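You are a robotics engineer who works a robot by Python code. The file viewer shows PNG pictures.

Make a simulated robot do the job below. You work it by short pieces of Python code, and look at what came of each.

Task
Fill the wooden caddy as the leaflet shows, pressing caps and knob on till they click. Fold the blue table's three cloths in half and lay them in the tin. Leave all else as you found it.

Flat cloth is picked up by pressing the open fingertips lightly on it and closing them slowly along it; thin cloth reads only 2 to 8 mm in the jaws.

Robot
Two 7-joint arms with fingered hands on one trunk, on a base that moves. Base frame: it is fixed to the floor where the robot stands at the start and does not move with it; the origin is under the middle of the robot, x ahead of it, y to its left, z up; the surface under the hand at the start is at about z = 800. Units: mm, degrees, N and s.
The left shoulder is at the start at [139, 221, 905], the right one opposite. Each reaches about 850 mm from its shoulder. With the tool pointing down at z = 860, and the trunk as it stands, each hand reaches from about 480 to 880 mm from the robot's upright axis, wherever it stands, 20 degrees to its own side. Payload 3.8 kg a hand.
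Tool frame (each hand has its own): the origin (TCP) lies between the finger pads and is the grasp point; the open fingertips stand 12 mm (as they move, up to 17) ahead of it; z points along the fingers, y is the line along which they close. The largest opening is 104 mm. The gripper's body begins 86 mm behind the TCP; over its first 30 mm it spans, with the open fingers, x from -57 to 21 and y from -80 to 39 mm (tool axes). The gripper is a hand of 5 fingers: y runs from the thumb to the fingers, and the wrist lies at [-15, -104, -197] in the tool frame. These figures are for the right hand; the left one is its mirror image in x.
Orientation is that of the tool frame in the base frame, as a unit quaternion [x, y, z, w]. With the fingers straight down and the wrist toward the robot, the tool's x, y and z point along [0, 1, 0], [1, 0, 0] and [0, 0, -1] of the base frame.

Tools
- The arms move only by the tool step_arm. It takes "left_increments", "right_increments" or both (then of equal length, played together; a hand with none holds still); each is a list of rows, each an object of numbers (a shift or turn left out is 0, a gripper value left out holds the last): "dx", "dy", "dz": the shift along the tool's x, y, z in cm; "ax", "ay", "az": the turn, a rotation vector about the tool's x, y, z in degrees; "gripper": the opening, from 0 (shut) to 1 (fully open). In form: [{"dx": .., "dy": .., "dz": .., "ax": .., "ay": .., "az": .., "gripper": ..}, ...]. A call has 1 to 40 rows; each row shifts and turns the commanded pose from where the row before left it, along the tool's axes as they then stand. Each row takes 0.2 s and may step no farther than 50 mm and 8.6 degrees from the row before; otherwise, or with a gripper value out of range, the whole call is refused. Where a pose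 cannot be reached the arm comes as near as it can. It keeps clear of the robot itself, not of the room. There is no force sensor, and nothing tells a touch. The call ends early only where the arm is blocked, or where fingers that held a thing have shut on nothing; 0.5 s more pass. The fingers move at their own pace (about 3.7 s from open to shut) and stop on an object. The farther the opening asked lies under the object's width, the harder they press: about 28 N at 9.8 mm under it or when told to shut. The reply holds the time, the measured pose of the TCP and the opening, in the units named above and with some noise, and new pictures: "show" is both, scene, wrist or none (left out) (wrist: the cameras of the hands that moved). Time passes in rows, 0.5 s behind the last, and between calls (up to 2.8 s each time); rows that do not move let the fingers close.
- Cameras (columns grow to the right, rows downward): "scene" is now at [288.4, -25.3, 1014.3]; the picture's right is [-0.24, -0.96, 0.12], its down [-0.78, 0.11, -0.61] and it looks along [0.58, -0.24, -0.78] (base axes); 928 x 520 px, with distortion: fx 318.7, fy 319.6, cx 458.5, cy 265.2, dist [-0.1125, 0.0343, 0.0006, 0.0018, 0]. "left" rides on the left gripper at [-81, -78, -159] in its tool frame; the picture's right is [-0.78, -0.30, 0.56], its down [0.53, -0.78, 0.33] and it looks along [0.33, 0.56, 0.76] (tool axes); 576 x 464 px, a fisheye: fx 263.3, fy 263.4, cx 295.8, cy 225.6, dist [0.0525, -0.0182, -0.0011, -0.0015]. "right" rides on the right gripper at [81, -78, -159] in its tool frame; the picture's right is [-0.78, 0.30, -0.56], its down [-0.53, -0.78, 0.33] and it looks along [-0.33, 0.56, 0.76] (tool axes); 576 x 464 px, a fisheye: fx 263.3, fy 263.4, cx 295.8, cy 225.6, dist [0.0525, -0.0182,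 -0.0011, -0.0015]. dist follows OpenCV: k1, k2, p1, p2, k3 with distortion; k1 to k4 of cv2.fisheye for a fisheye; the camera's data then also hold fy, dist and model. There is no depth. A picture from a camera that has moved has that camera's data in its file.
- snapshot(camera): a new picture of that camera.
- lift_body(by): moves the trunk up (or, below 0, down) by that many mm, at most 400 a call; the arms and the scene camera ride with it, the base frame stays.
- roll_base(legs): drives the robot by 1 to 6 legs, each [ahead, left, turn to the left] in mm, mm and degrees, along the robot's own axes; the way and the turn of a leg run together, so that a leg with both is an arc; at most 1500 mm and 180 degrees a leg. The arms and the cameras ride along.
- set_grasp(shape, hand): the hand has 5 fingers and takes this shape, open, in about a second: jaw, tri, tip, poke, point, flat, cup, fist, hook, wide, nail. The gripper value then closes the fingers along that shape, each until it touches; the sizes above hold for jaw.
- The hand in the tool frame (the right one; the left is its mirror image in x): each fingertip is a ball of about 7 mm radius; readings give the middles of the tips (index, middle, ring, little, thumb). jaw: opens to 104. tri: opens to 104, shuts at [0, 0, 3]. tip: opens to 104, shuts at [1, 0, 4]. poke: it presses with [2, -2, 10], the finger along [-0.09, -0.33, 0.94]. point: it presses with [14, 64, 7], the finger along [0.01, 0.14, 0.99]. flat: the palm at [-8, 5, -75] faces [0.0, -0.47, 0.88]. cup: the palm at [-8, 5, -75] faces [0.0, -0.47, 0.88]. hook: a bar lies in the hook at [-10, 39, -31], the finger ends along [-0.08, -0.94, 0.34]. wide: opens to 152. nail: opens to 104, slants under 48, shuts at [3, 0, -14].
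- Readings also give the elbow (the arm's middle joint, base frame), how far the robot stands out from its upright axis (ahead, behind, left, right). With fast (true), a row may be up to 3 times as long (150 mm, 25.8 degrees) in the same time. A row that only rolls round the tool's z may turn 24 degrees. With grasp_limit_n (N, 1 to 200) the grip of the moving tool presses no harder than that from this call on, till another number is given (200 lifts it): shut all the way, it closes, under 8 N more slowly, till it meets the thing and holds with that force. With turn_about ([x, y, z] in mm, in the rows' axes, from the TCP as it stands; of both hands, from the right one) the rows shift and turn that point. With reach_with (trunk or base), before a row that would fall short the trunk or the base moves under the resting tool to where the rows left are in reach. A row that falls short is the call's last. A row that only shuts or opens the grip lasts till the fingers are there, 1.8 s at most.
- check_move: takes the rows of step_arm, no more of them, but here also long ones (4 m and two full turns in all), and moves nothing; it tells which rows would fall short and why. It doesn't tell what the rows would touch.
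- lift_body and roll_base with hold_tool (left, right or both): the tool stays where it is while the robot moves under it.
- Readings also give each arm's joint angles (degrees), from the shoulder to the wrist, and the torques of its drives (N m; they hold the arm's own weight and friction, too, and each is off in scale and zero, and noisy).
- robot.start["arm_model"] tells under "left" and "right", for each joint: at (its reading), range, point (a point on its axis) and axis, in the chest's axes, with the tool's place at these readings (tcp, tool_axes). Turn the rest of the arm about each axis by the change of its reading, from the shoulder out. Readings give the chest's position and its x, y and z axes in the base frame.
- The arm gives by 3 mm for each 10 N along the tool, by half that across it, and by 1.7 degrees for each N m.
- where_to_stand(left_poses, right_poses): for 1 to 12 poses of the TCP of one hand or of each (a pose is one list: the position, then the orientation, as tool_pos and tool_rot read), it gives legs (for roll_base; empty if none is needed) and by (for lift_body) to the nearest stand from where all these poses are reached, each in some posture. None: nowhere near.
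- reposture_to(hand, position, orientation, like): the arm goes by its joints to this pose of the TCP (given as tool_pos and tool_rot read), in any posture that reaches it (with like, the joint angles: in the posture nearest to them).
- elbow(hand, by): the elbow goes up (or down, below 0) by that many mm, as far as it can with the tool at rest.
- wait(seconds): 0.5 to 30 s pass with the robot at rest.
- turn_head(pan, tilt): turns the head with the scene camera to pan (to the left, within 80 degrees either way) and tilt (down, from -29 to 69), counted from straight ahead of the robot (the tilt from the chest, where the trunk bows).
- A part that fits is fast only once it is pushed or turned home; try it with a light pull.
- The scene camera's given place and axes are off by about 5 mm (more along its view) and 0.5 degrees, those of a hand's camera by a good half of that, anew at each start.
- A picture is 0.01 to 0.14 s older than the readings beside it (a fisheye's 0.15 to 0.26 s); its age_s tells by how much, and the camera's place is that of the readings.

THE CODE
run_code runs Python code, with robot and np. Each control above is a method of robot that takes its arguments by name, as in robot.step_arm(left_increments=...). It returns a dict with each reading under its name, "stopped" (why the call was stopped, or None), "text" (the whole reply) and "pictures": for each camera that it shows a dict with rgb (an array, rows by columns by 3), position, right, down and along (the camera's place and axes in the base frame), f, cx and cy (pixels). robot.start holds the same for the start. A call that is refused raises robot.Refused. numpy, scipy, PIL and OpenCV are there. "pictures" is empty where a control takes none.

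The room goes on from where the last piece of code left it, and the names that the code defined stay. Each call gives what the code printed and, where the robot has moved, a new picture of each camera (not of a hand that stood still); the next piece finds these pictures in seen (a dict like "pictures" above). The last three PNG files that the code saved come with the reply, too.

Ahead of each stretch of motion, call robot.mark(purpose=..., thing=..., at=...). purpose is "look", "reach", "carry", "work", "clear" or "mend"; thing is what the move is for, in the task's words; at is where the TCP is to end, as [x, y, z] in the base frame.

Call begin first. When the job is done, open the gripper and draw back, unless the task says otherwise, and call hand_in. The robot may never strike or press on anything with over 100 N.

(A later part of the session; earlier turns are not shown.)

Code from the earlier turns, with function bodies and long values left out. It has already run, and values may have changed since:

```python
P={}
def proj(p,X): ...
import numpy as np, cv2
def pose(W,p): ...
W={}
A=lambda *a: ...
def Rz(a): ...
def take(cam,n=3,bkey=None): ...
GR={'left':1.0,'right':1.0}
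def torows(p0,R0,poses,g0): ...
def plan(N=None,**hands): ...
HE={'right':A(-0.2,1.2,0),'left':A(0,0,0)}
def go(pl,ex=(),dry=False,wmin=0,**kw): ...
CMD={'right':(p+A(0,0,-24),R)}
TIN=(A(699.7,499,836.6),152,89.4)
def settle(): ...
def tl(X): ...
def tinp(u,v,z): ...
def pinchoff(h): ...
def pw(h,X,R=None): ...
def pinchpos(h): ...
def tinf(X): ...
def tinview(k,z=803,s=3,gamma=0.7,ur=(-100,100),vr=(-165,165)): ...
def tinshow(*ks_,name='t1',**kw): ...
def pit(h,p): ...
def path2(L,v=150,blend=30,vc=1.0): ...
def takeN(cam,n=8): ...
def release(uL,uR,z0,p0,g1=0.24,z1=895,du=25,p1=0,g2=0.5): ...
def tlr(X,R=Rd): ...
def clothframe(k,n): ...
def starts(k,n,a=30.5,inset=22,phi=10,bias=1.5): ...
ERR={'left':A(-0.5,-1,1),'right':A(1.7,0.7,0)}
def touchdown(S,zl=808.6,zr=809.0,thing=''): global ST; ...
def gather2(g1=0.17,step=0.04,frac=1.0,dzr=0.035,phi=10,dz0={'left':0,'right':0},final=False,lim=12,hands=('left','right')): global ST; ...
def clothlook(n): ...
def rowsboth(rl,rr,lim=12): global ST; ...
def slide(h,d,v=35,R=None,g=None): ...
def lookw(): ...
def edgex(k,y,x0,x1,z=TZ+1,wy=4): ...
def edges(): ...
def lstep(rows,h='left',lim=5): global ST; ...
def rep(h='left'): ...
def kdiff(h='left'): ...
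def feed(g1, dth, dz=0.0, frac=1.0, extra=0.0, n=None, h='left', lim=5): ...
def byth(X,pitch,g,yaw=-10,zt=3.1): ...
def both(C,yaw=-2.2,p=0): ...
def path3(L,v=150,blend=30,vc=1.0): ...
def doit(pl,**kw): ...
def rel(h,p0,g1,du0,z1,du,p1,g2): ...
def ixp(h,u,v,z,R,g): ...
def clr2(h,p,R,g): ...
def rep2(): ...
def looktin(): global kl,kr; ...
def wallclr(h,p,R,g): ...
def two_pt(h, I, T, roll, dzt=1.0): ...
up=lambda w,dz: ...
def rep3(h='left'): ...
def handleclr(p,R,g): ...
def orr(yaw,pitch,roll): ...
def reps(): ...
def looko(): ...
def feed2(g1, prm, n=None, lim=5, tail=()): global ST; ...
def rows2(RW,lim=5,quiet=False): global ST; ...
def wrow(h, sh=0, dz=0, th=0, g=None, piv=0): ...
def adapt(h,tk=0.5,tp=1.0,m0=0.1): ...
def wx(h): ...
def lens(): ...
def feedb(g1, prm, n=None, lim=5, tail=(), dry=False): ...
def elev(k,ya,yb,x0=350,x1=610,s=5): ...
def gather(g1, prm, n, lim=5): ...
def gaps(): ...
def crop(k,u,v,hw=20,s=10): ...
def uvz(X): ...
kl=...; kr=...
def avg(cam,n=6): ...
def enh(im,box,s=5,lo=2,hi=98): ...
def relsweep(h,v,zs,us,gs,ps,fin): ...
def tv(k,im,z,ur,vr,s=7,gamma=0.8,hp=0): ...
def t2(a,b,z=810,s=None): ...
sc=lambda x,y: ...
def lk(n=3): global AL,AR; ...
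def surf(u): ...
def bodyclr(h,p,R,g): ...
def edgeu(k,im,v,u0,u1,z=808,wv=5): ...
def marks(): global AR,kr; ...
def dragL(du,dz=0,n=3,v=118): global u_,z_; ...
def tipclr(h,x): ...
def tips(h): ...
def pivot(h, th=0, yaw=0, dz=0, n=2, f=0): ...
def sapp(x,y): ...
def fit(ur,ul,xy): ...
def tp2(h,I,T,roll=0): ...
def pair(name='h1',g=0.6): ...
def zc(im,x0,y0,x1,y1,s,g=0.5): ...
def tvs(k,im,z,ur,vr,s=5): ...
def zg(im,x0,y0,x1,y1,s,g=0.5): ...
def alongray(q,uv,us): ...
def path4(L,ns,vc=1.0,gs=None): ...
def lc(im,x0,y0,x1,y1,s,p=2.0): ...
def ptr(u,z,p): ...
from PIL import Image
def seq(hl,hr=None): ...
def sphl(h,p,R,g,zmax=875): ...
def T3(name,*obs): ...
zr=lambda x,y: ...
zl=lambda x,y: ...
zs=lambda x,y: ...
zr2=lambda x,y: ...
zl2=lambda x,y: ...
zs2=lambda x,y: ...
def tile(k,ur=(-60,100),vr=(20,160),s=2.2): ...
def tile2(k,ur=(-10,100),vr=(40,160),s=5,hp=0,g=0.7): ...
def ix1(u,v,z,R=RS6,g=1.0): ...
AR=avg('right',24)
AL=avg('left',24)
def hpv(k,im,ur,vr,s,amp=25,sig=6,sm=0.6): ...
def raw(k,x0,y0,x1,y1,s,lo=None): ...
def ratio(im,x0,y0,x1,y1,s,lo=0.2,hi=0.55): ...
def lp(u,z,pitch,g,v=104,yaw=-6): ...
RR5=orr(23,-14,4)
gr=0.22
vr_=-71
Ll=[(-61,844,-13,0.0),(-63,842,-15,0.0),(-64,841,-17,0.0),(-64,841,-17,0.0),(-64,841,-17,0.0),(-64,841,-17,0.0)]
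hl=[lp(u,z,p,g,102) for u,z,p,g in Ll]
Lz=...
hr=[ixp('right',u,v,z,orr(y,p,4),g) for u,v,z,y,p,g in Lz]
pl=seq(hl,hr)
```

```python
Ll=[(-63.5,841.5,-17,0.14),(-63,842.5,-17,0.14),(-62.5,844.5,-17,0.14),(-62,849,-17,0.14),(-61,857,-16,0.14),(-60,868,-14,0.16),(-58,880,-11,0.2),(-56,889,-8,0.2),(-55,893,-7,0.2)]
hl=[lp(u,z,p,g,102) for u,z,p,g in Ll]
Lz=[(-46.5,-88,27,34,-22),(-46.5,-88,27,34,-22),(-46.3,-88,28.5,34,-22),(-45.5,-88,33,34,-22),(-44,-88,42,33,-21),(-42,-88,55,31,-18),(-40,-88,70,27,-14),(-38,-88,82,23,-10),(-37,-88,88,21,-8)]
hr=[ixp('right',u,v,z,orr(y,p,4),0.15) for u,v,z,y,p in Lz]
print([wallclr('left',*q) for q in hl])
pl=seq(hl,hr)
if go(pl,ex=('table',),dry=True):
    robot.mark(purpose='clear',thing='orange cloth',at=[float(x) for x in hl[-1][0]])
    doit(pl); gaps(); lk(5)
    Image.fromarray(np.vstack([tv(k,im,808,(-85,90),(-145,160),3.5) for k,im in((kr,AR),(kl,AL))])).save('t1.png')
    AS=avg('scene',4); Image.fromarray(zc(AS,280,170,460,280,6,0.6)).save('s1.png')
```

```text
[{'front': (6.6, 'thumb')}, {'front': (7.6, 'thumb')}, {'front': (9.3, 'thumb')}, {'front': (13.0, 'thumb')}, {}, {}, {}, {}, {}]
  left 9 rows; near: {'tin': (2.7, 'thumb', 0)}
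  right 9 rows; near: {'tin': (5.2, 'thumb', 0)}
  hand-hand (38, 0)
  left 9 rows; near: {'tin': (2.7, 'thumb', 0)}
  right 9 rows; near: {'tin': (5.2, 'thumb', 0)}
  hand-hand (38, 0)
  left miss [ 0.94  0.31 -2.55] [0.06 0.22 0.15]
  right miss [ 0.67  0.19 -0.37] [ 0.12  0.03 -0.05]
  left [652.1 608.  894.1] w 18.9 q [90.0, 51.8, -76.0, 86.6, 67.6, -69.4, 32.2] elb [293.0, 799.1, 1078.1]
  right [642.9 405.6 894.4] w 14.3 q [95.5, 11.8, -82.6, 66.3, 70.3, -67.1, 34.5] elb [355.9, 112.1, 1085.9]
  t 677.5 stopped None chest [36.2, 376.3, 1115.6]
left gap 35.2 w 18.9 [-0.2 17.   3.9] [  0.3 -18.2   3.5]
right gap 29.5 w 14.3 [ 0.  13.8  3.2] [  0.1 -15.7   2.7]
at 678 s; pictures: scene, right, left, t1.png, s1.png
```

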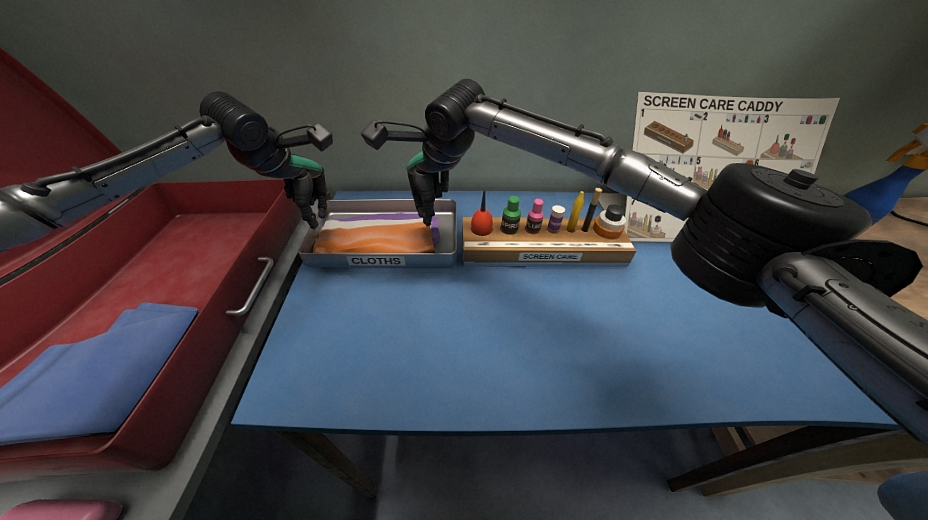

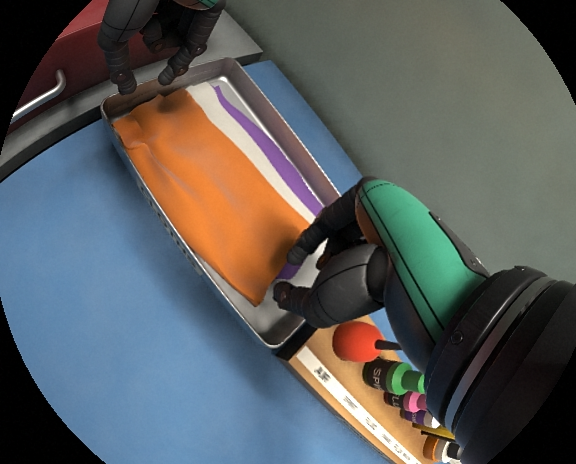

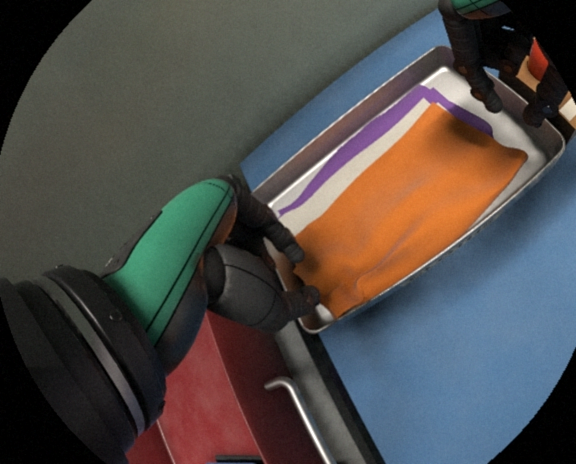

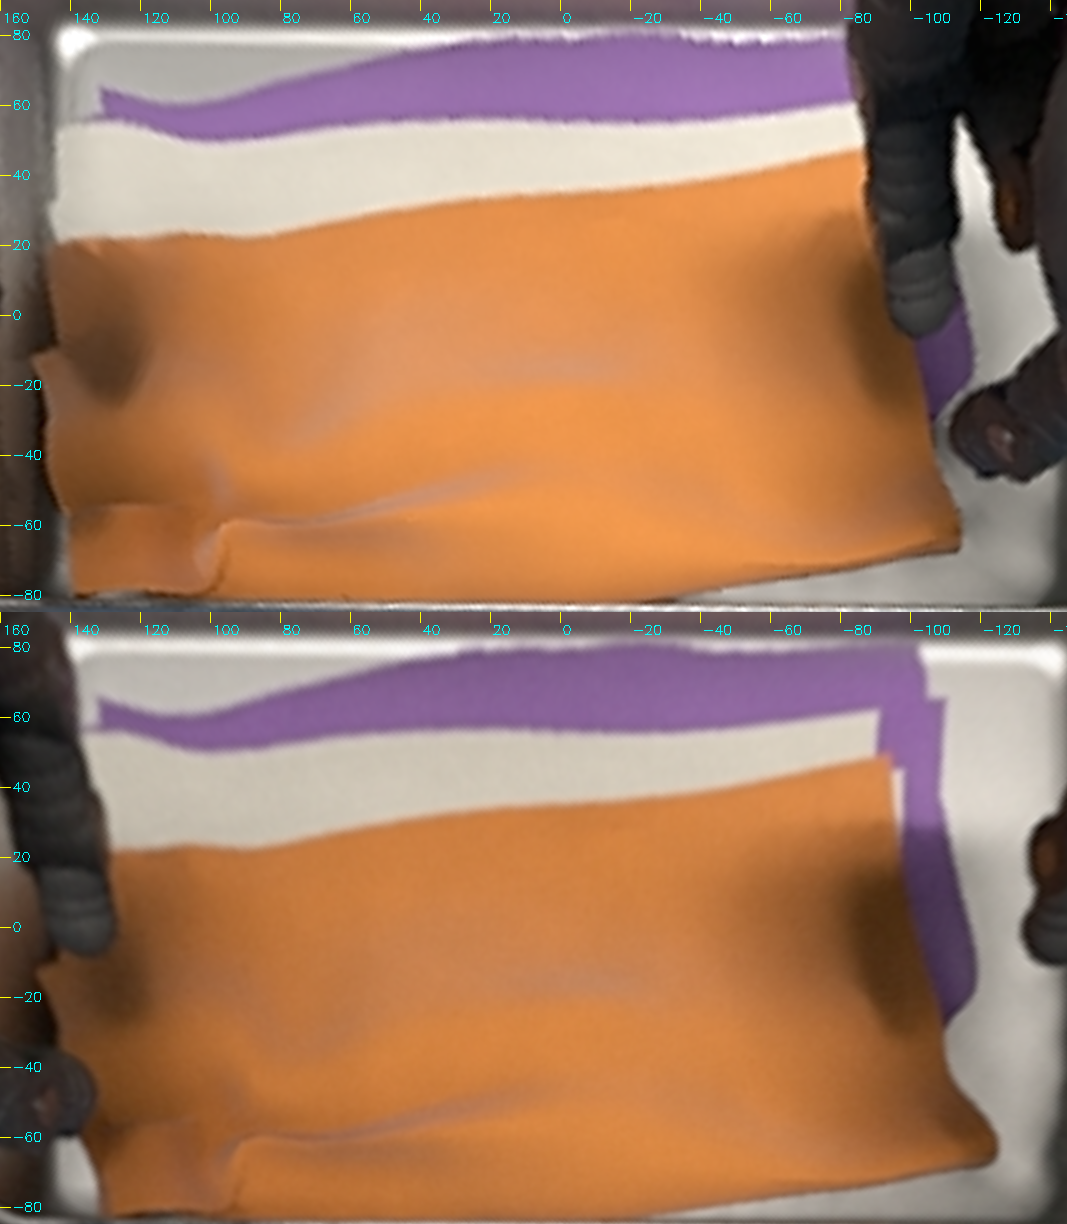

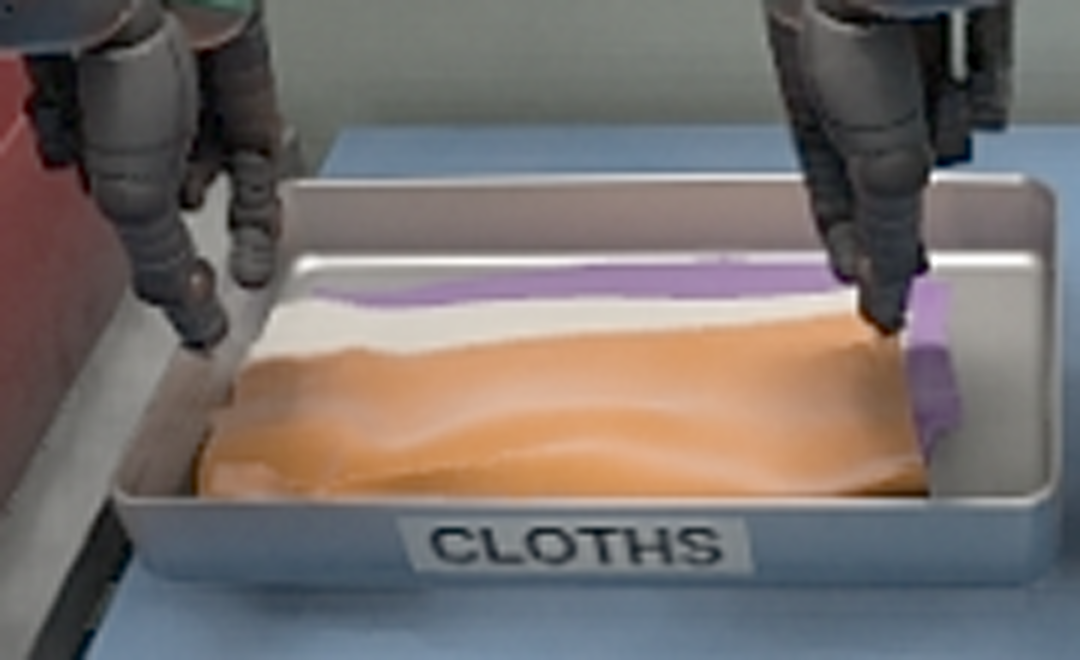

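```python
AR=avg('right',12); AL=avg('left',12); AS=avg('scene',10)
Image.fromarray(np.vstack([zc(AR,95,70,225,190,8,0.6),zc(AL,265,205,395,335,8,0.6)])).save('z1.png')
Image.fromarray(np.vstack([zc(AS,300,210,380,262,13,0.6),zc(AS,380,210,460,262,13,0.6)])).save('s1.png')
Image.fromarray(np.vstack([hpv(k,im,(-85,65),(-130,160),4.2,amp=8,sig=8) for k,im in((kr,AR),(kl,AL))])).save('t2.png')
for k in (kr,kl): print(uvz(pose(W,P[k])['position']))
```

```text
[-130.2  -51.6 1069.5]
[-116.3   29.1 1062.7]
at 678 s; pictures: z1.png, s1.png, t2.png
```

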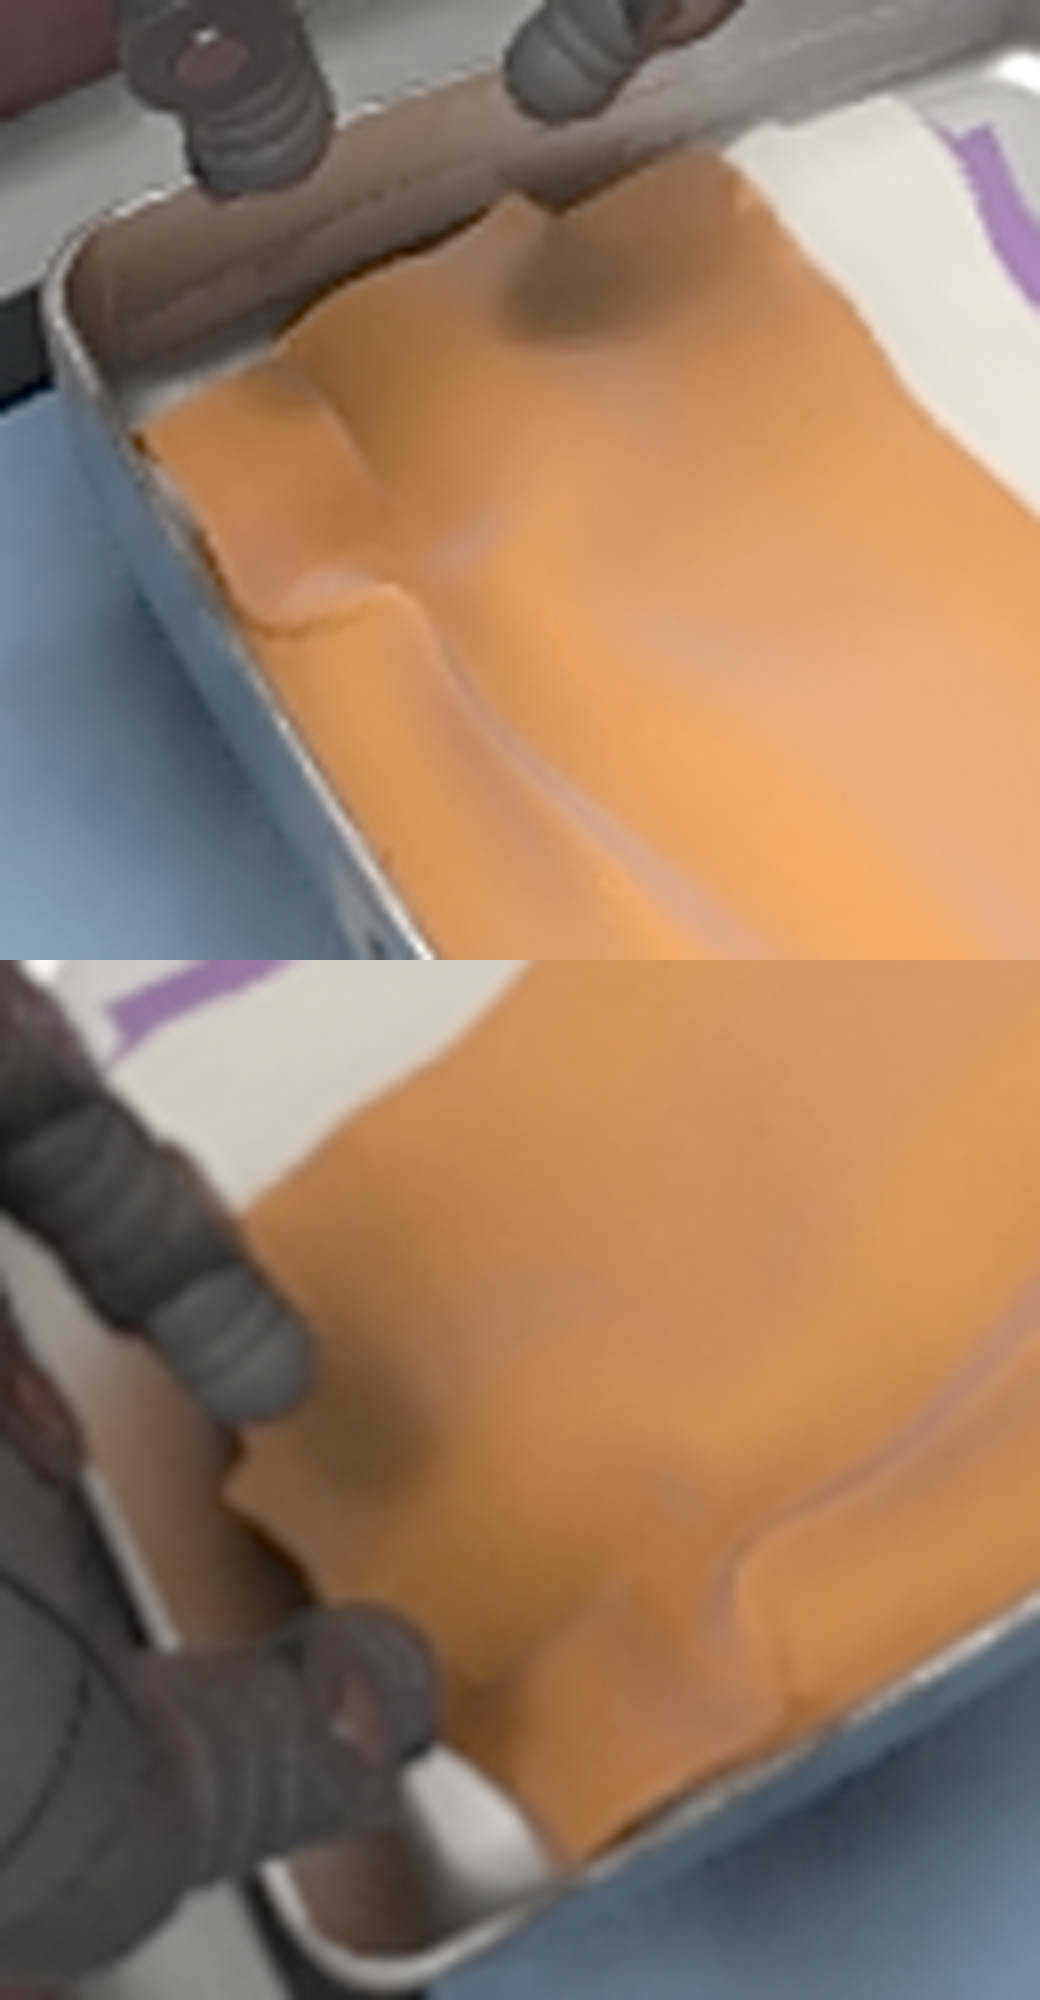

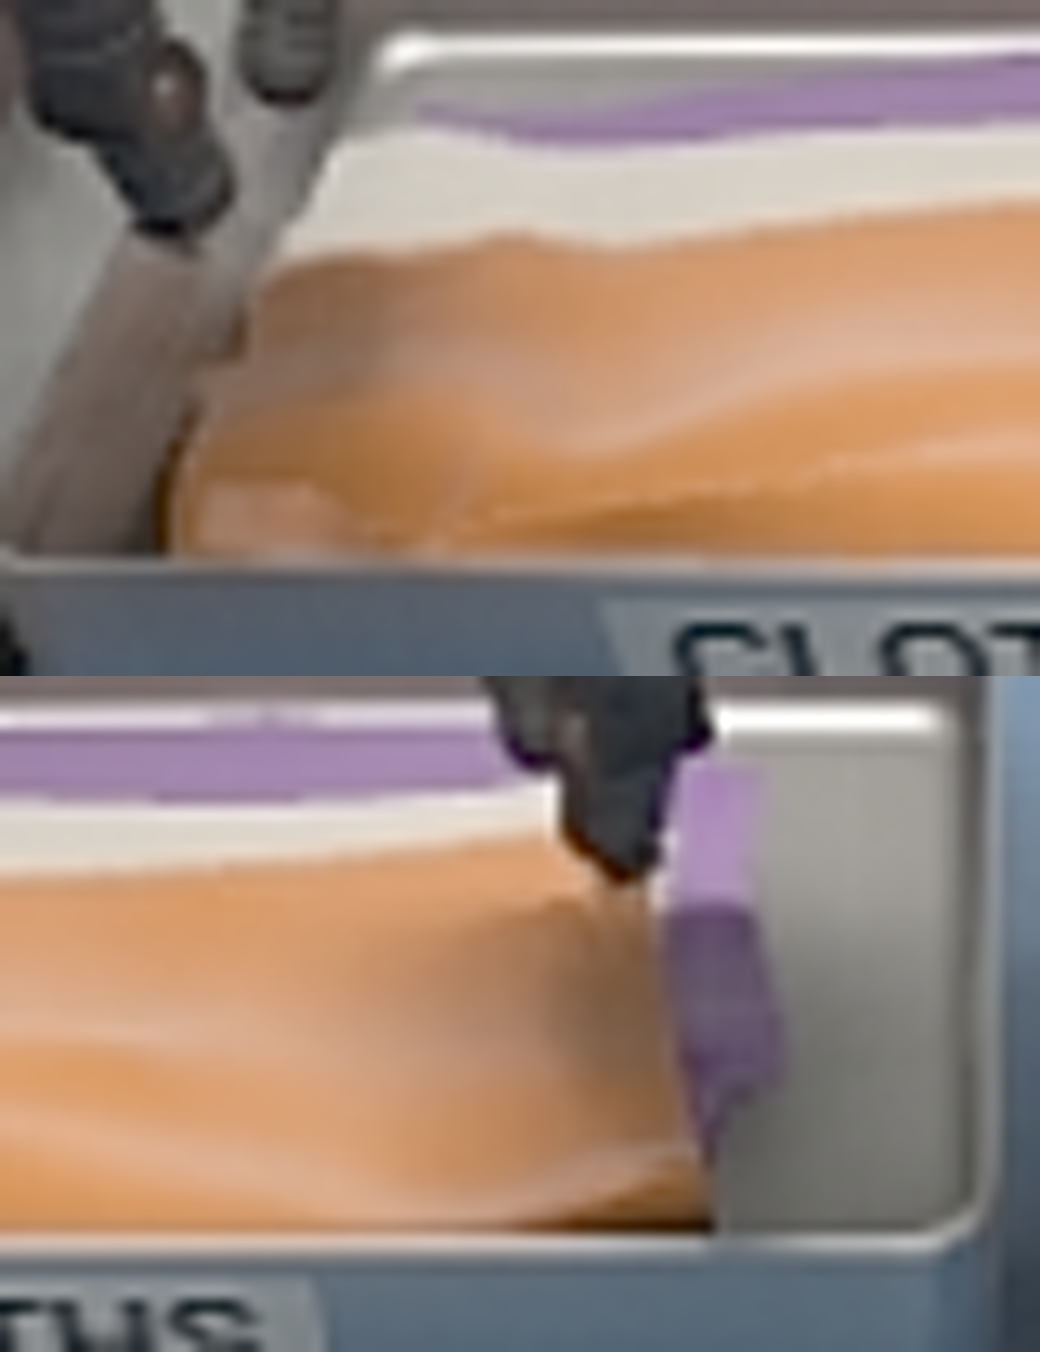

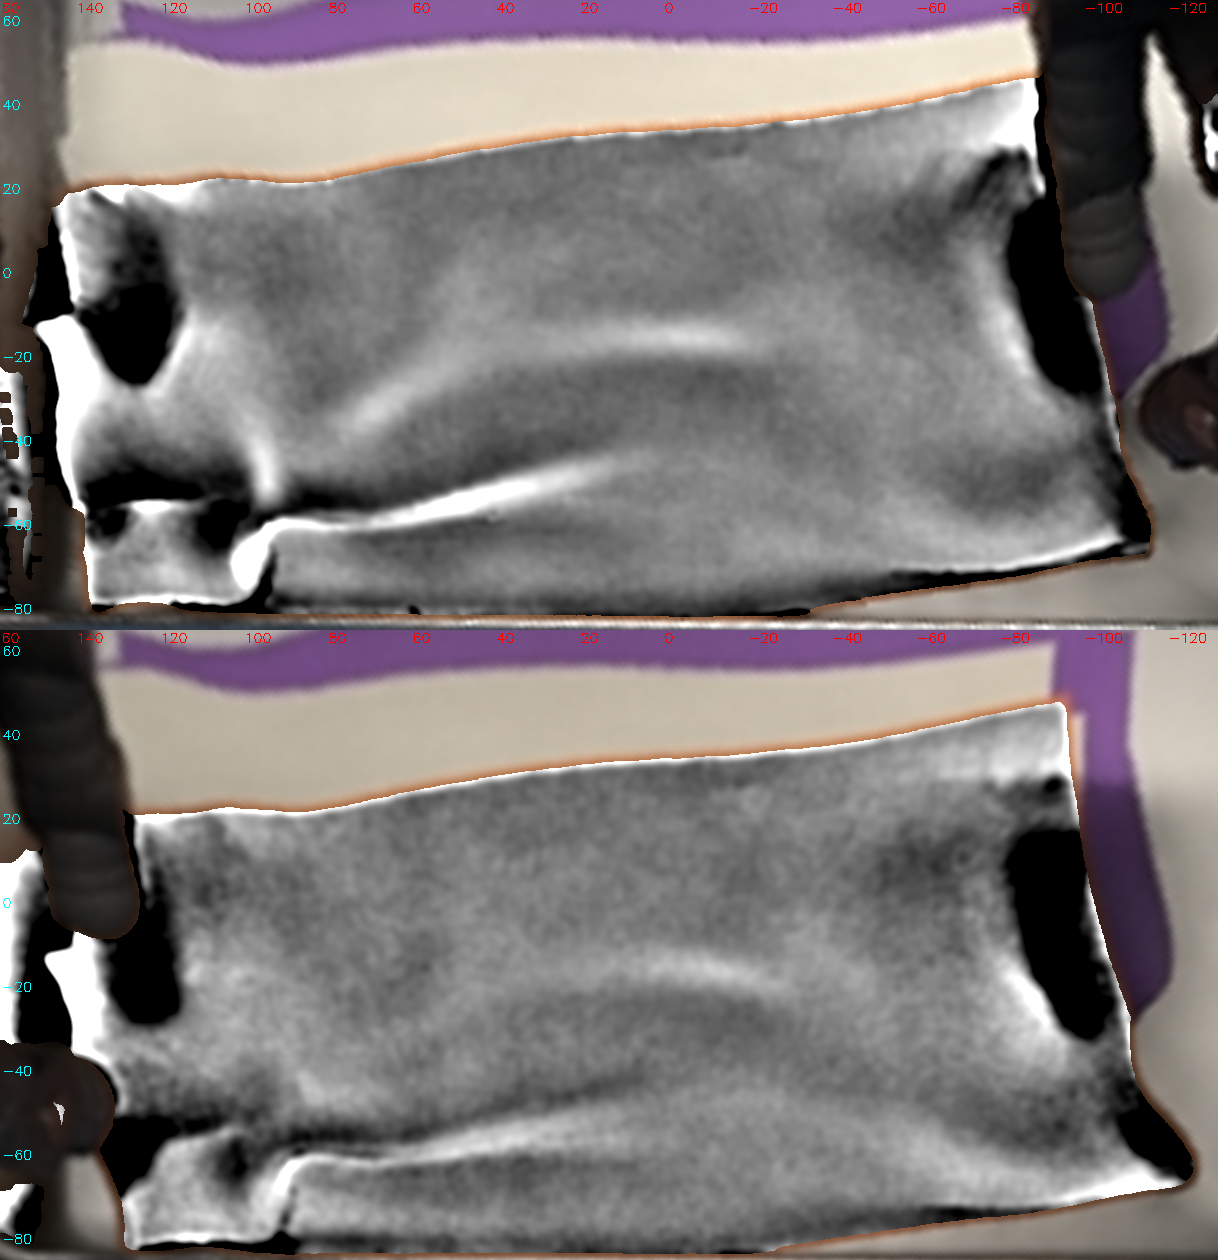

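```python
keys=[k for k in P if k[0] in 'RL' and k[1:].isdigit() and 335<=int(k[1:])<=373]
print(keys)
ts=[]
for k in keys:
    try:
        o=tv(k,P[k]['rgb'].astype(np.float32),808,(-50,100),(50,160),2.4,gamma=0.7); cv2.putText(o,k,(o.shape[1]-60,o.shape[0]-8),0,0.55,(255,0,0),2); ts.append(o)
    except Exception as e: print(k,e)
while len(ts)%6: ts.append(np.zeros_like(ts[0]))
Image.fromarray(np.vstack([np.hstack(ts[i:i+6]) for i in range(0,len(ts),6)])).save('h1.png')
```

```text
['L335', 'R336', 'L337', 'R339', 'L340', 'R342', 'L343', 'R345', 'L346', 'R348', 'L349', 'R350', 'L351', 'R352', 'L353', 'R354', 'R355', 'R356', 'R357', 'L358', 'R359', 'L360', 'R362', 'L363', 'R364', 'L365', 'R366', 'L367', 'R369', 'L370', 'R372', 'L373']
at 678 s; pictures: none, as the robot has not moved
```

View /tmp/h1.png

```text
The path /tmp/h1.png does not exist. Please provide a valid path.
```

```python
Image.fromarray(np.vstack([np.hstack(ts[i:i+6]) for i in range(0,18,6)])).save('h1.png')
Image.fromarray(np.vstack([np.hstack(ts[i:i+6]) for i in range(18,36,6)])).save('h2.png')
```

```text
at 678 s; pictures: h1.png, h2.png
```

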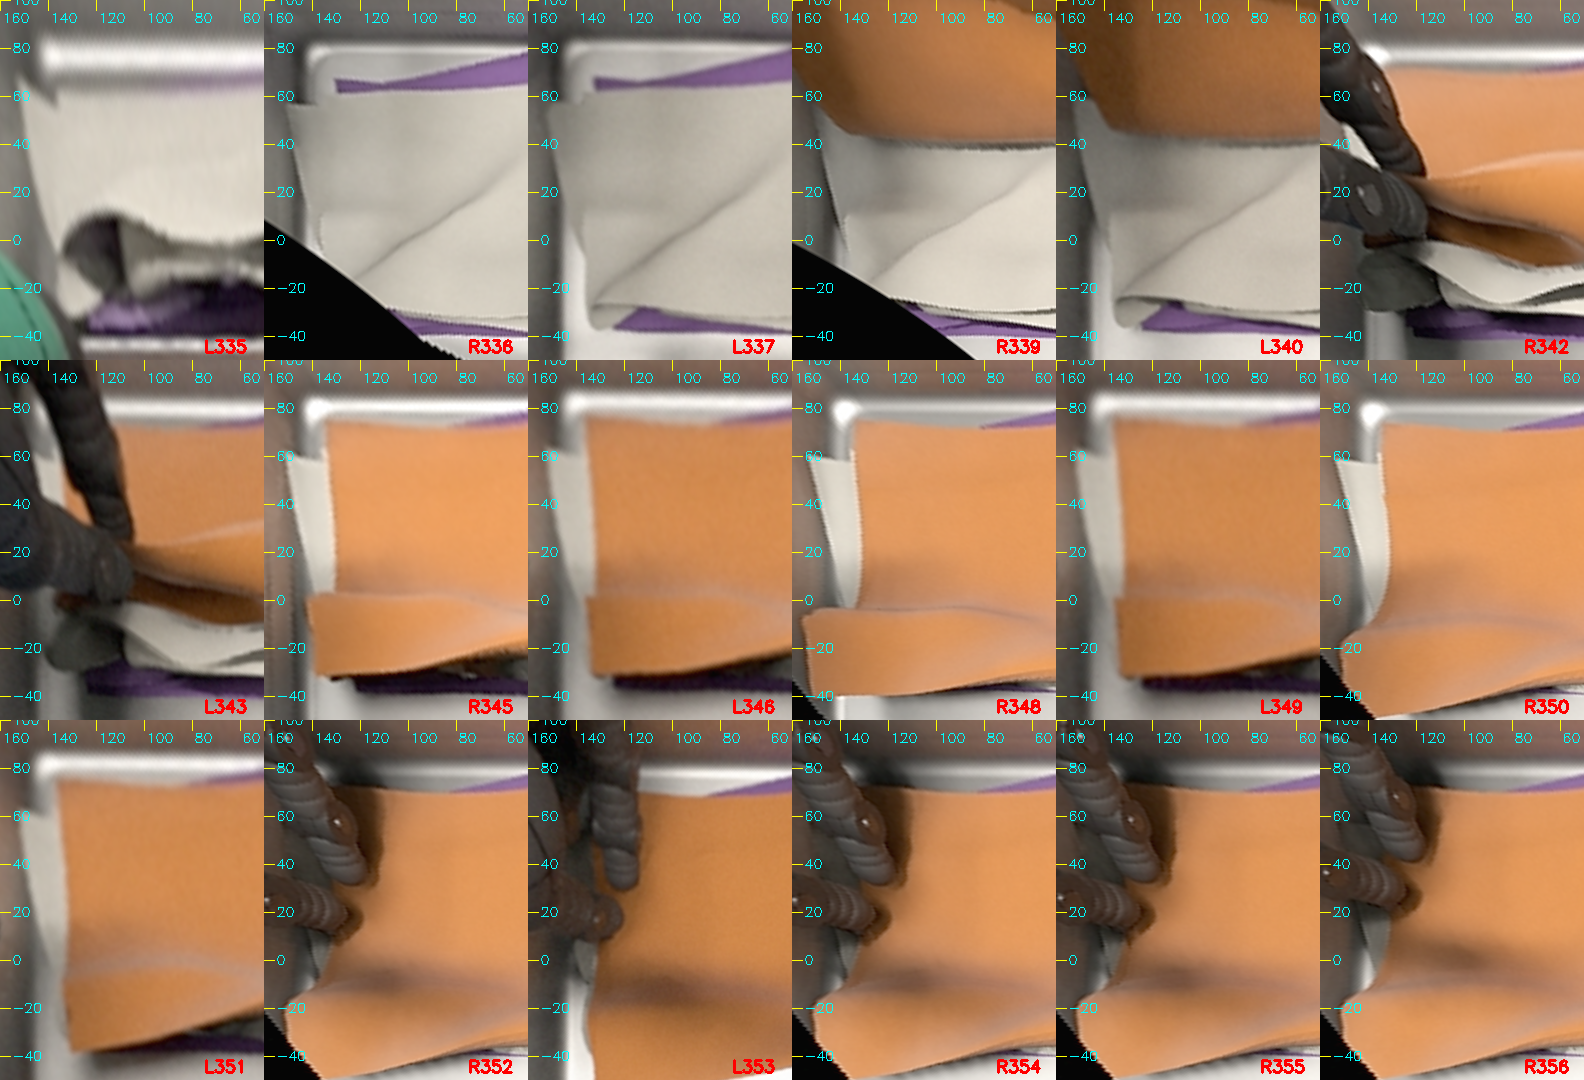

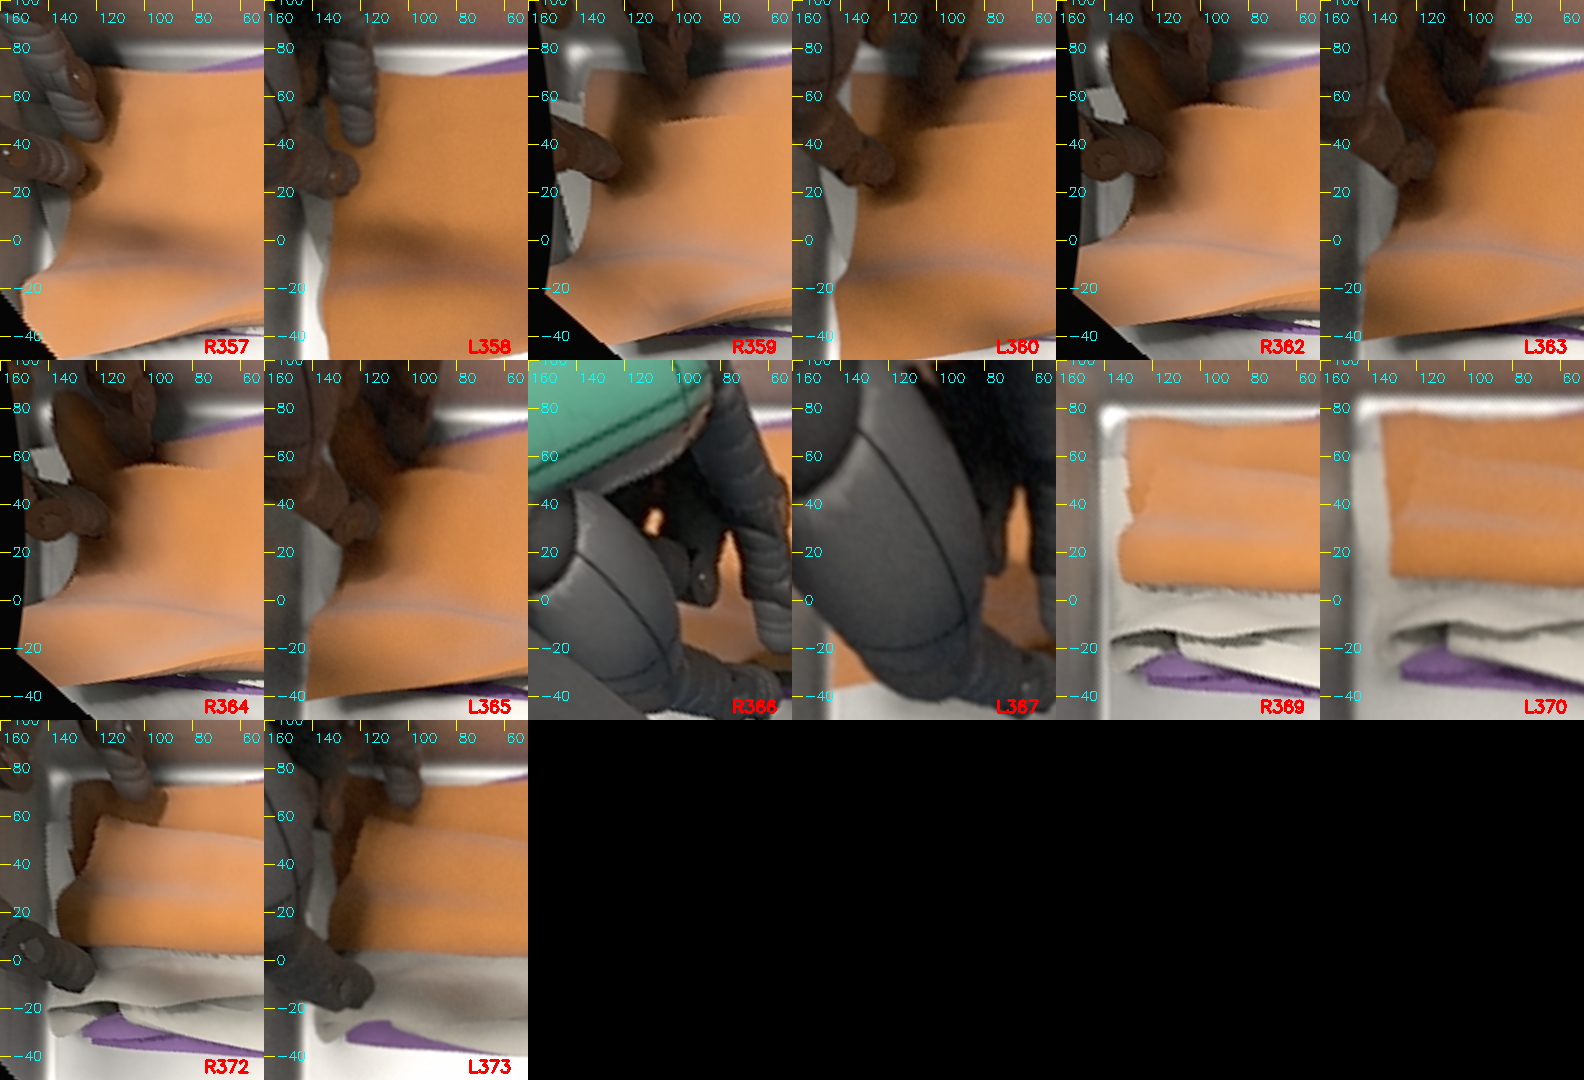

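```python
print([k for k in P if k[1:].isdigit() and int(k[1:])>=413])
def edgev(k,im,us,v0=120,v1=158,z=808):
    q=pose(W,P[k]); vs=np.arange(v0,v1,0.1); out=[]
    for u in us:
        X=np.c_[np.full(len(vs),u),vs,np.zeros(len(vs))]@Rz(-2.2).T+A(TIN[0][0],TIN[0][1],z)
        uv=proj(q,X).astype(np.float32); o=cv2.remap(im.astype(np.float32),uv[:,0][None],uv[:,1][None],cv2.INTER_CUBIC)[0]
        out.append(o)
    return vs,np.array(out)
def show(k,im,ur,vr,s=12,g=0.6):
    o=tv(k,im.astype(np.float32),808,ur,vr,s,gamma=g); cv2.putText(o,k,(o.shape[1]-60,o.shape[0]-8),0,0.55,(255,0,0),2); return o
ks_=[k for k in P if k[0] in 'RL' and k[1:].isdigit() and 416<=int(k[1:])<=421]
Image.fromarray(np.hstack([show(k,P[k]['rgb'],(-5,60),(125,150),11) for k in ks_])).save('h1.png')
Image.fromarray(np.hstack([show(kr,AR,(-65,40),(115,160),10),show(kl,AL,(-65,40),(115,160),10),show(take('scene'),AS,(-65,40),(115,160),10)])).save('h2.png')
for k in ks_: print(k,uvz(pose(W,P[k])['position']))
```

```text
['R413', 'L414', 'S415', 'R416', 'L417', 'R418', 'L419', 'R420', 'L421', 'R422', 'L423', 'R424', 'L425', 'R426', 'L427', 'R428', 'L429', 'R430', 'L431']
R416 [-156.3  -72.7 1115.3]
L417 [-189.5   43.6 1036.1]
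R418 [-156.4  -72.6 1115.3]
L419 [-117.2   31.4 1003.5]
R420 [-156.3  -72.7 1115.3]
L421 [-117.2   31.5 1003.8]
at 678 s; pictures: h1.png, h2.png
```

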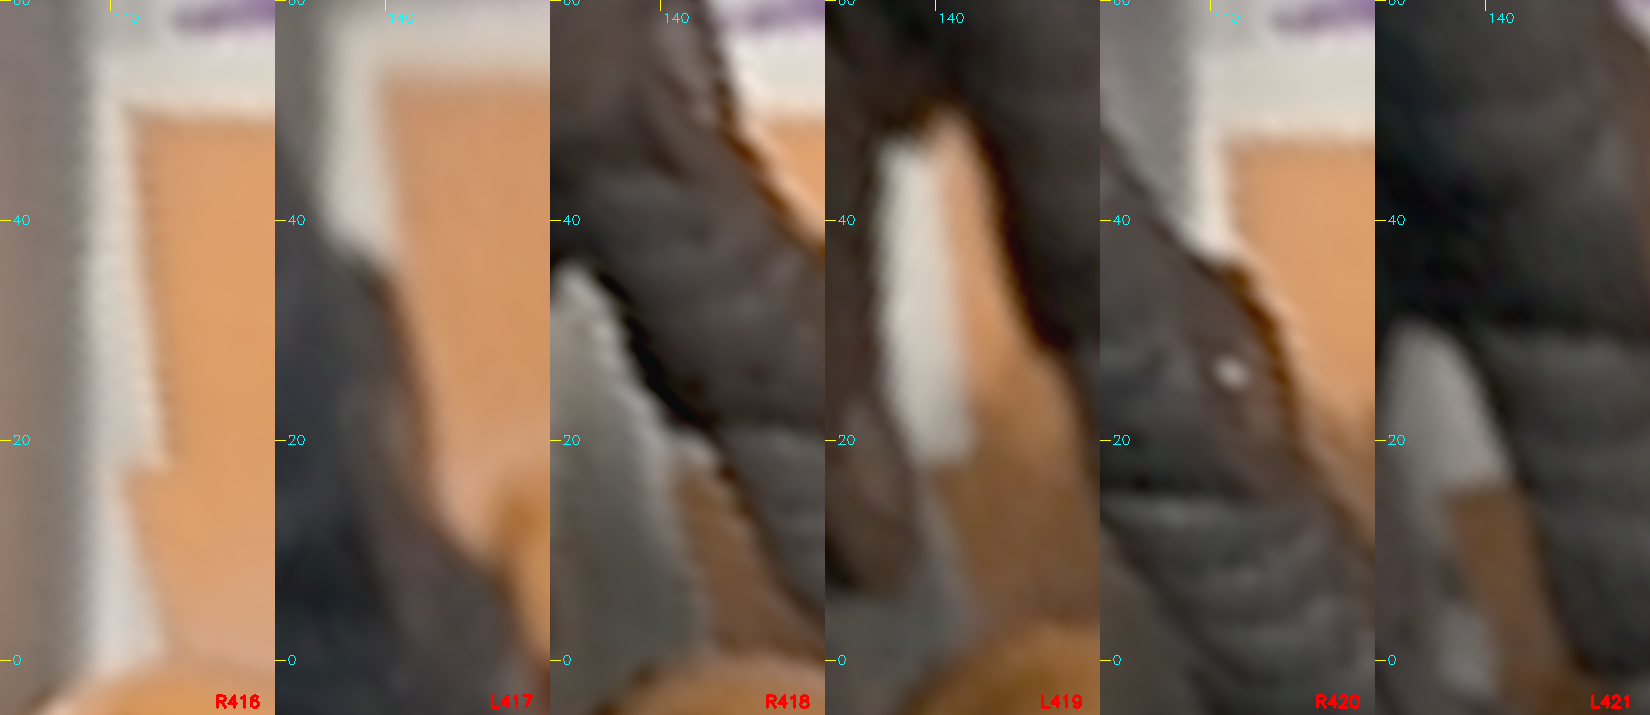

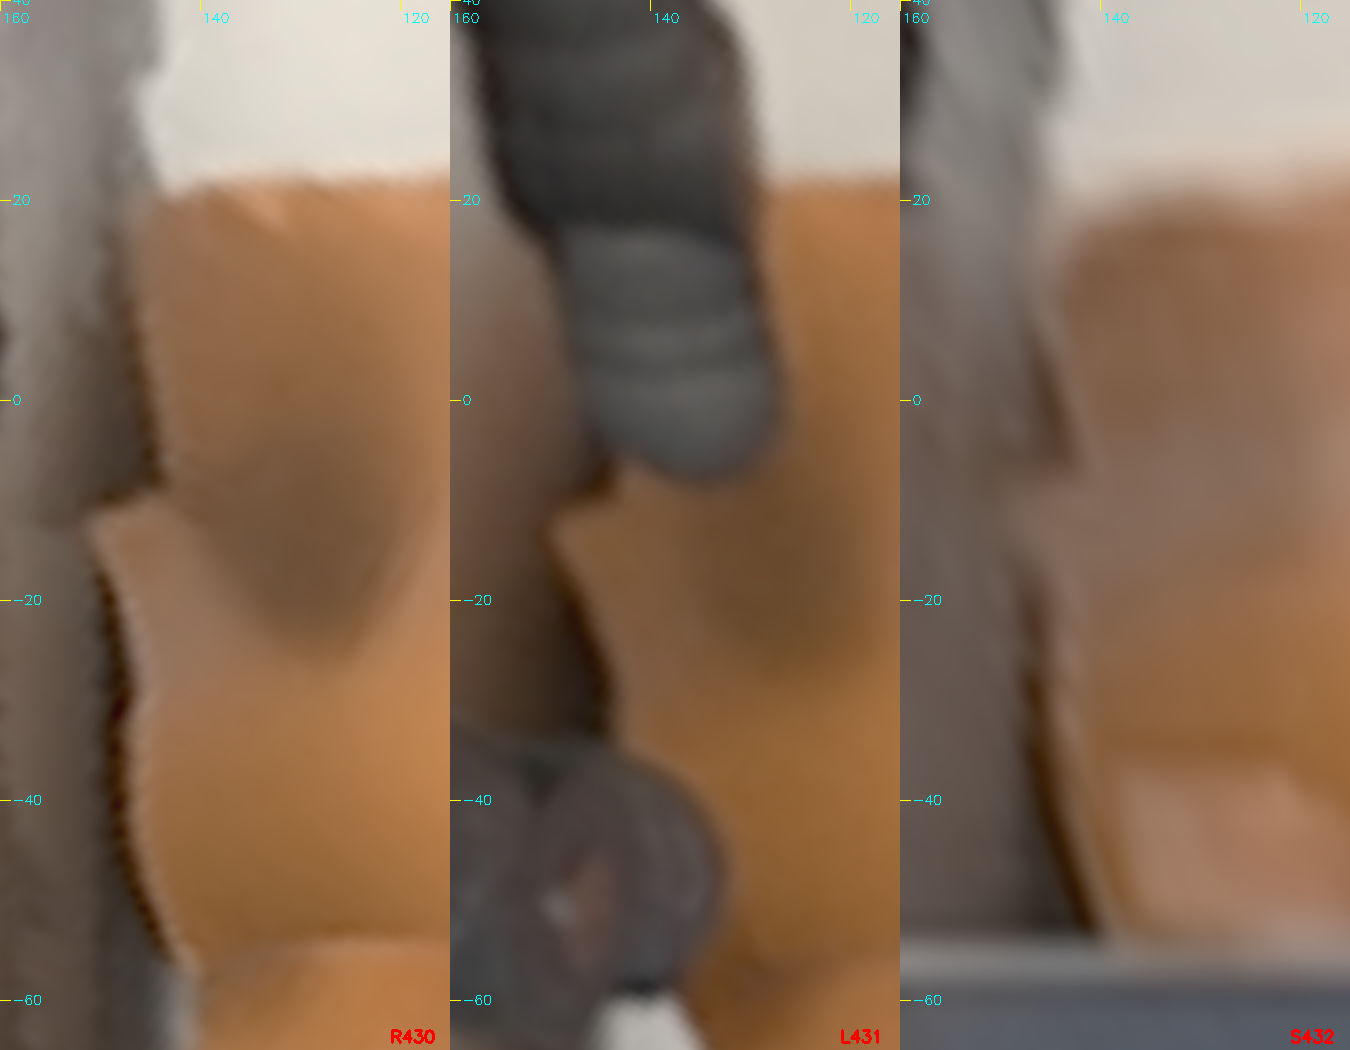

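```python
RS7=orr(-4,-16,0); g7=0.2
wps=[ixp('left',-36,118,65,RS7,g7),ixp('left',-35,122,42,RS7,g7)]
pl=plan(left=dict(wps=wps,start=CMD['left'],v=50))
print(wallclr('left',*wps[-1]),wallclr('left',*ixp('left',-35,122,27,RS7,g7)),wallclr('left',*ixp('left',-12,124,22,RS7,g7)))
if go(pl,ex=('table',),dry=True):
    robot.mark(purpose='mend',thing='orange cloth',at=[float(x) for x in wps[-1][0]])
    doit(pl); rep3(); lk(6)
    Image.fromarray(np.hstack([show(kr,AR,(-85,40),(85,160),8),show(kl,AL,(-85,40),(85,160),8)])).save('t1.png')
    Image.fromarray(np.vstack([zc(AR,95,60,225,180,8,0.6),zc(AL,245,205,375,325,8,0.6)])).save('z1.png')
    for k in (kr,kl): print(uvz(pose(W,P[k])['position']))
```

```text
{'front': (16.1, 'thumb')} {'front': (9.2, 'thumb'), 'left': (18.8, 'ring')} {'left': (13.7, 'ring')}
  left 8 rows; near: {'tin': (9.6, 'thumb', 7)}
  hand-hand (47, 0)
  left 8 rows; near: {'tin': (9.6, 'thumb', 7)}
  hand-hand (47, 0)
  left miss [ 0.68  0.73 -2.37] [ 0.   -0.13 -0.01]
  left [654.4 627.4 848.6] w 18.9 q [87.7, 46.6, -76.8, 74.6, 71.3, -72.2, 26.4] elb [307.9, 780.1, 1064.9]
  t 679.5 stopped None chest [36.0, 376.3, 1115.6]
left [array([-34.8, 122.6,  40. ]), array([-68.5, 124.1,  50. ])] miss [ 0.68  0.73 -2.37] w 18.9 [-0.2 17.   3.9] [  0.3 -18.2   3.5] [12.92, 1.66, 6.5, 0.79, -0.28, 0.67, 0.04]
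[-130.9  -51.7 1070. ]
[ -86.    45.6 1024.6]
at 680 s; pictures: scene, left, t1.png, z1.png
```

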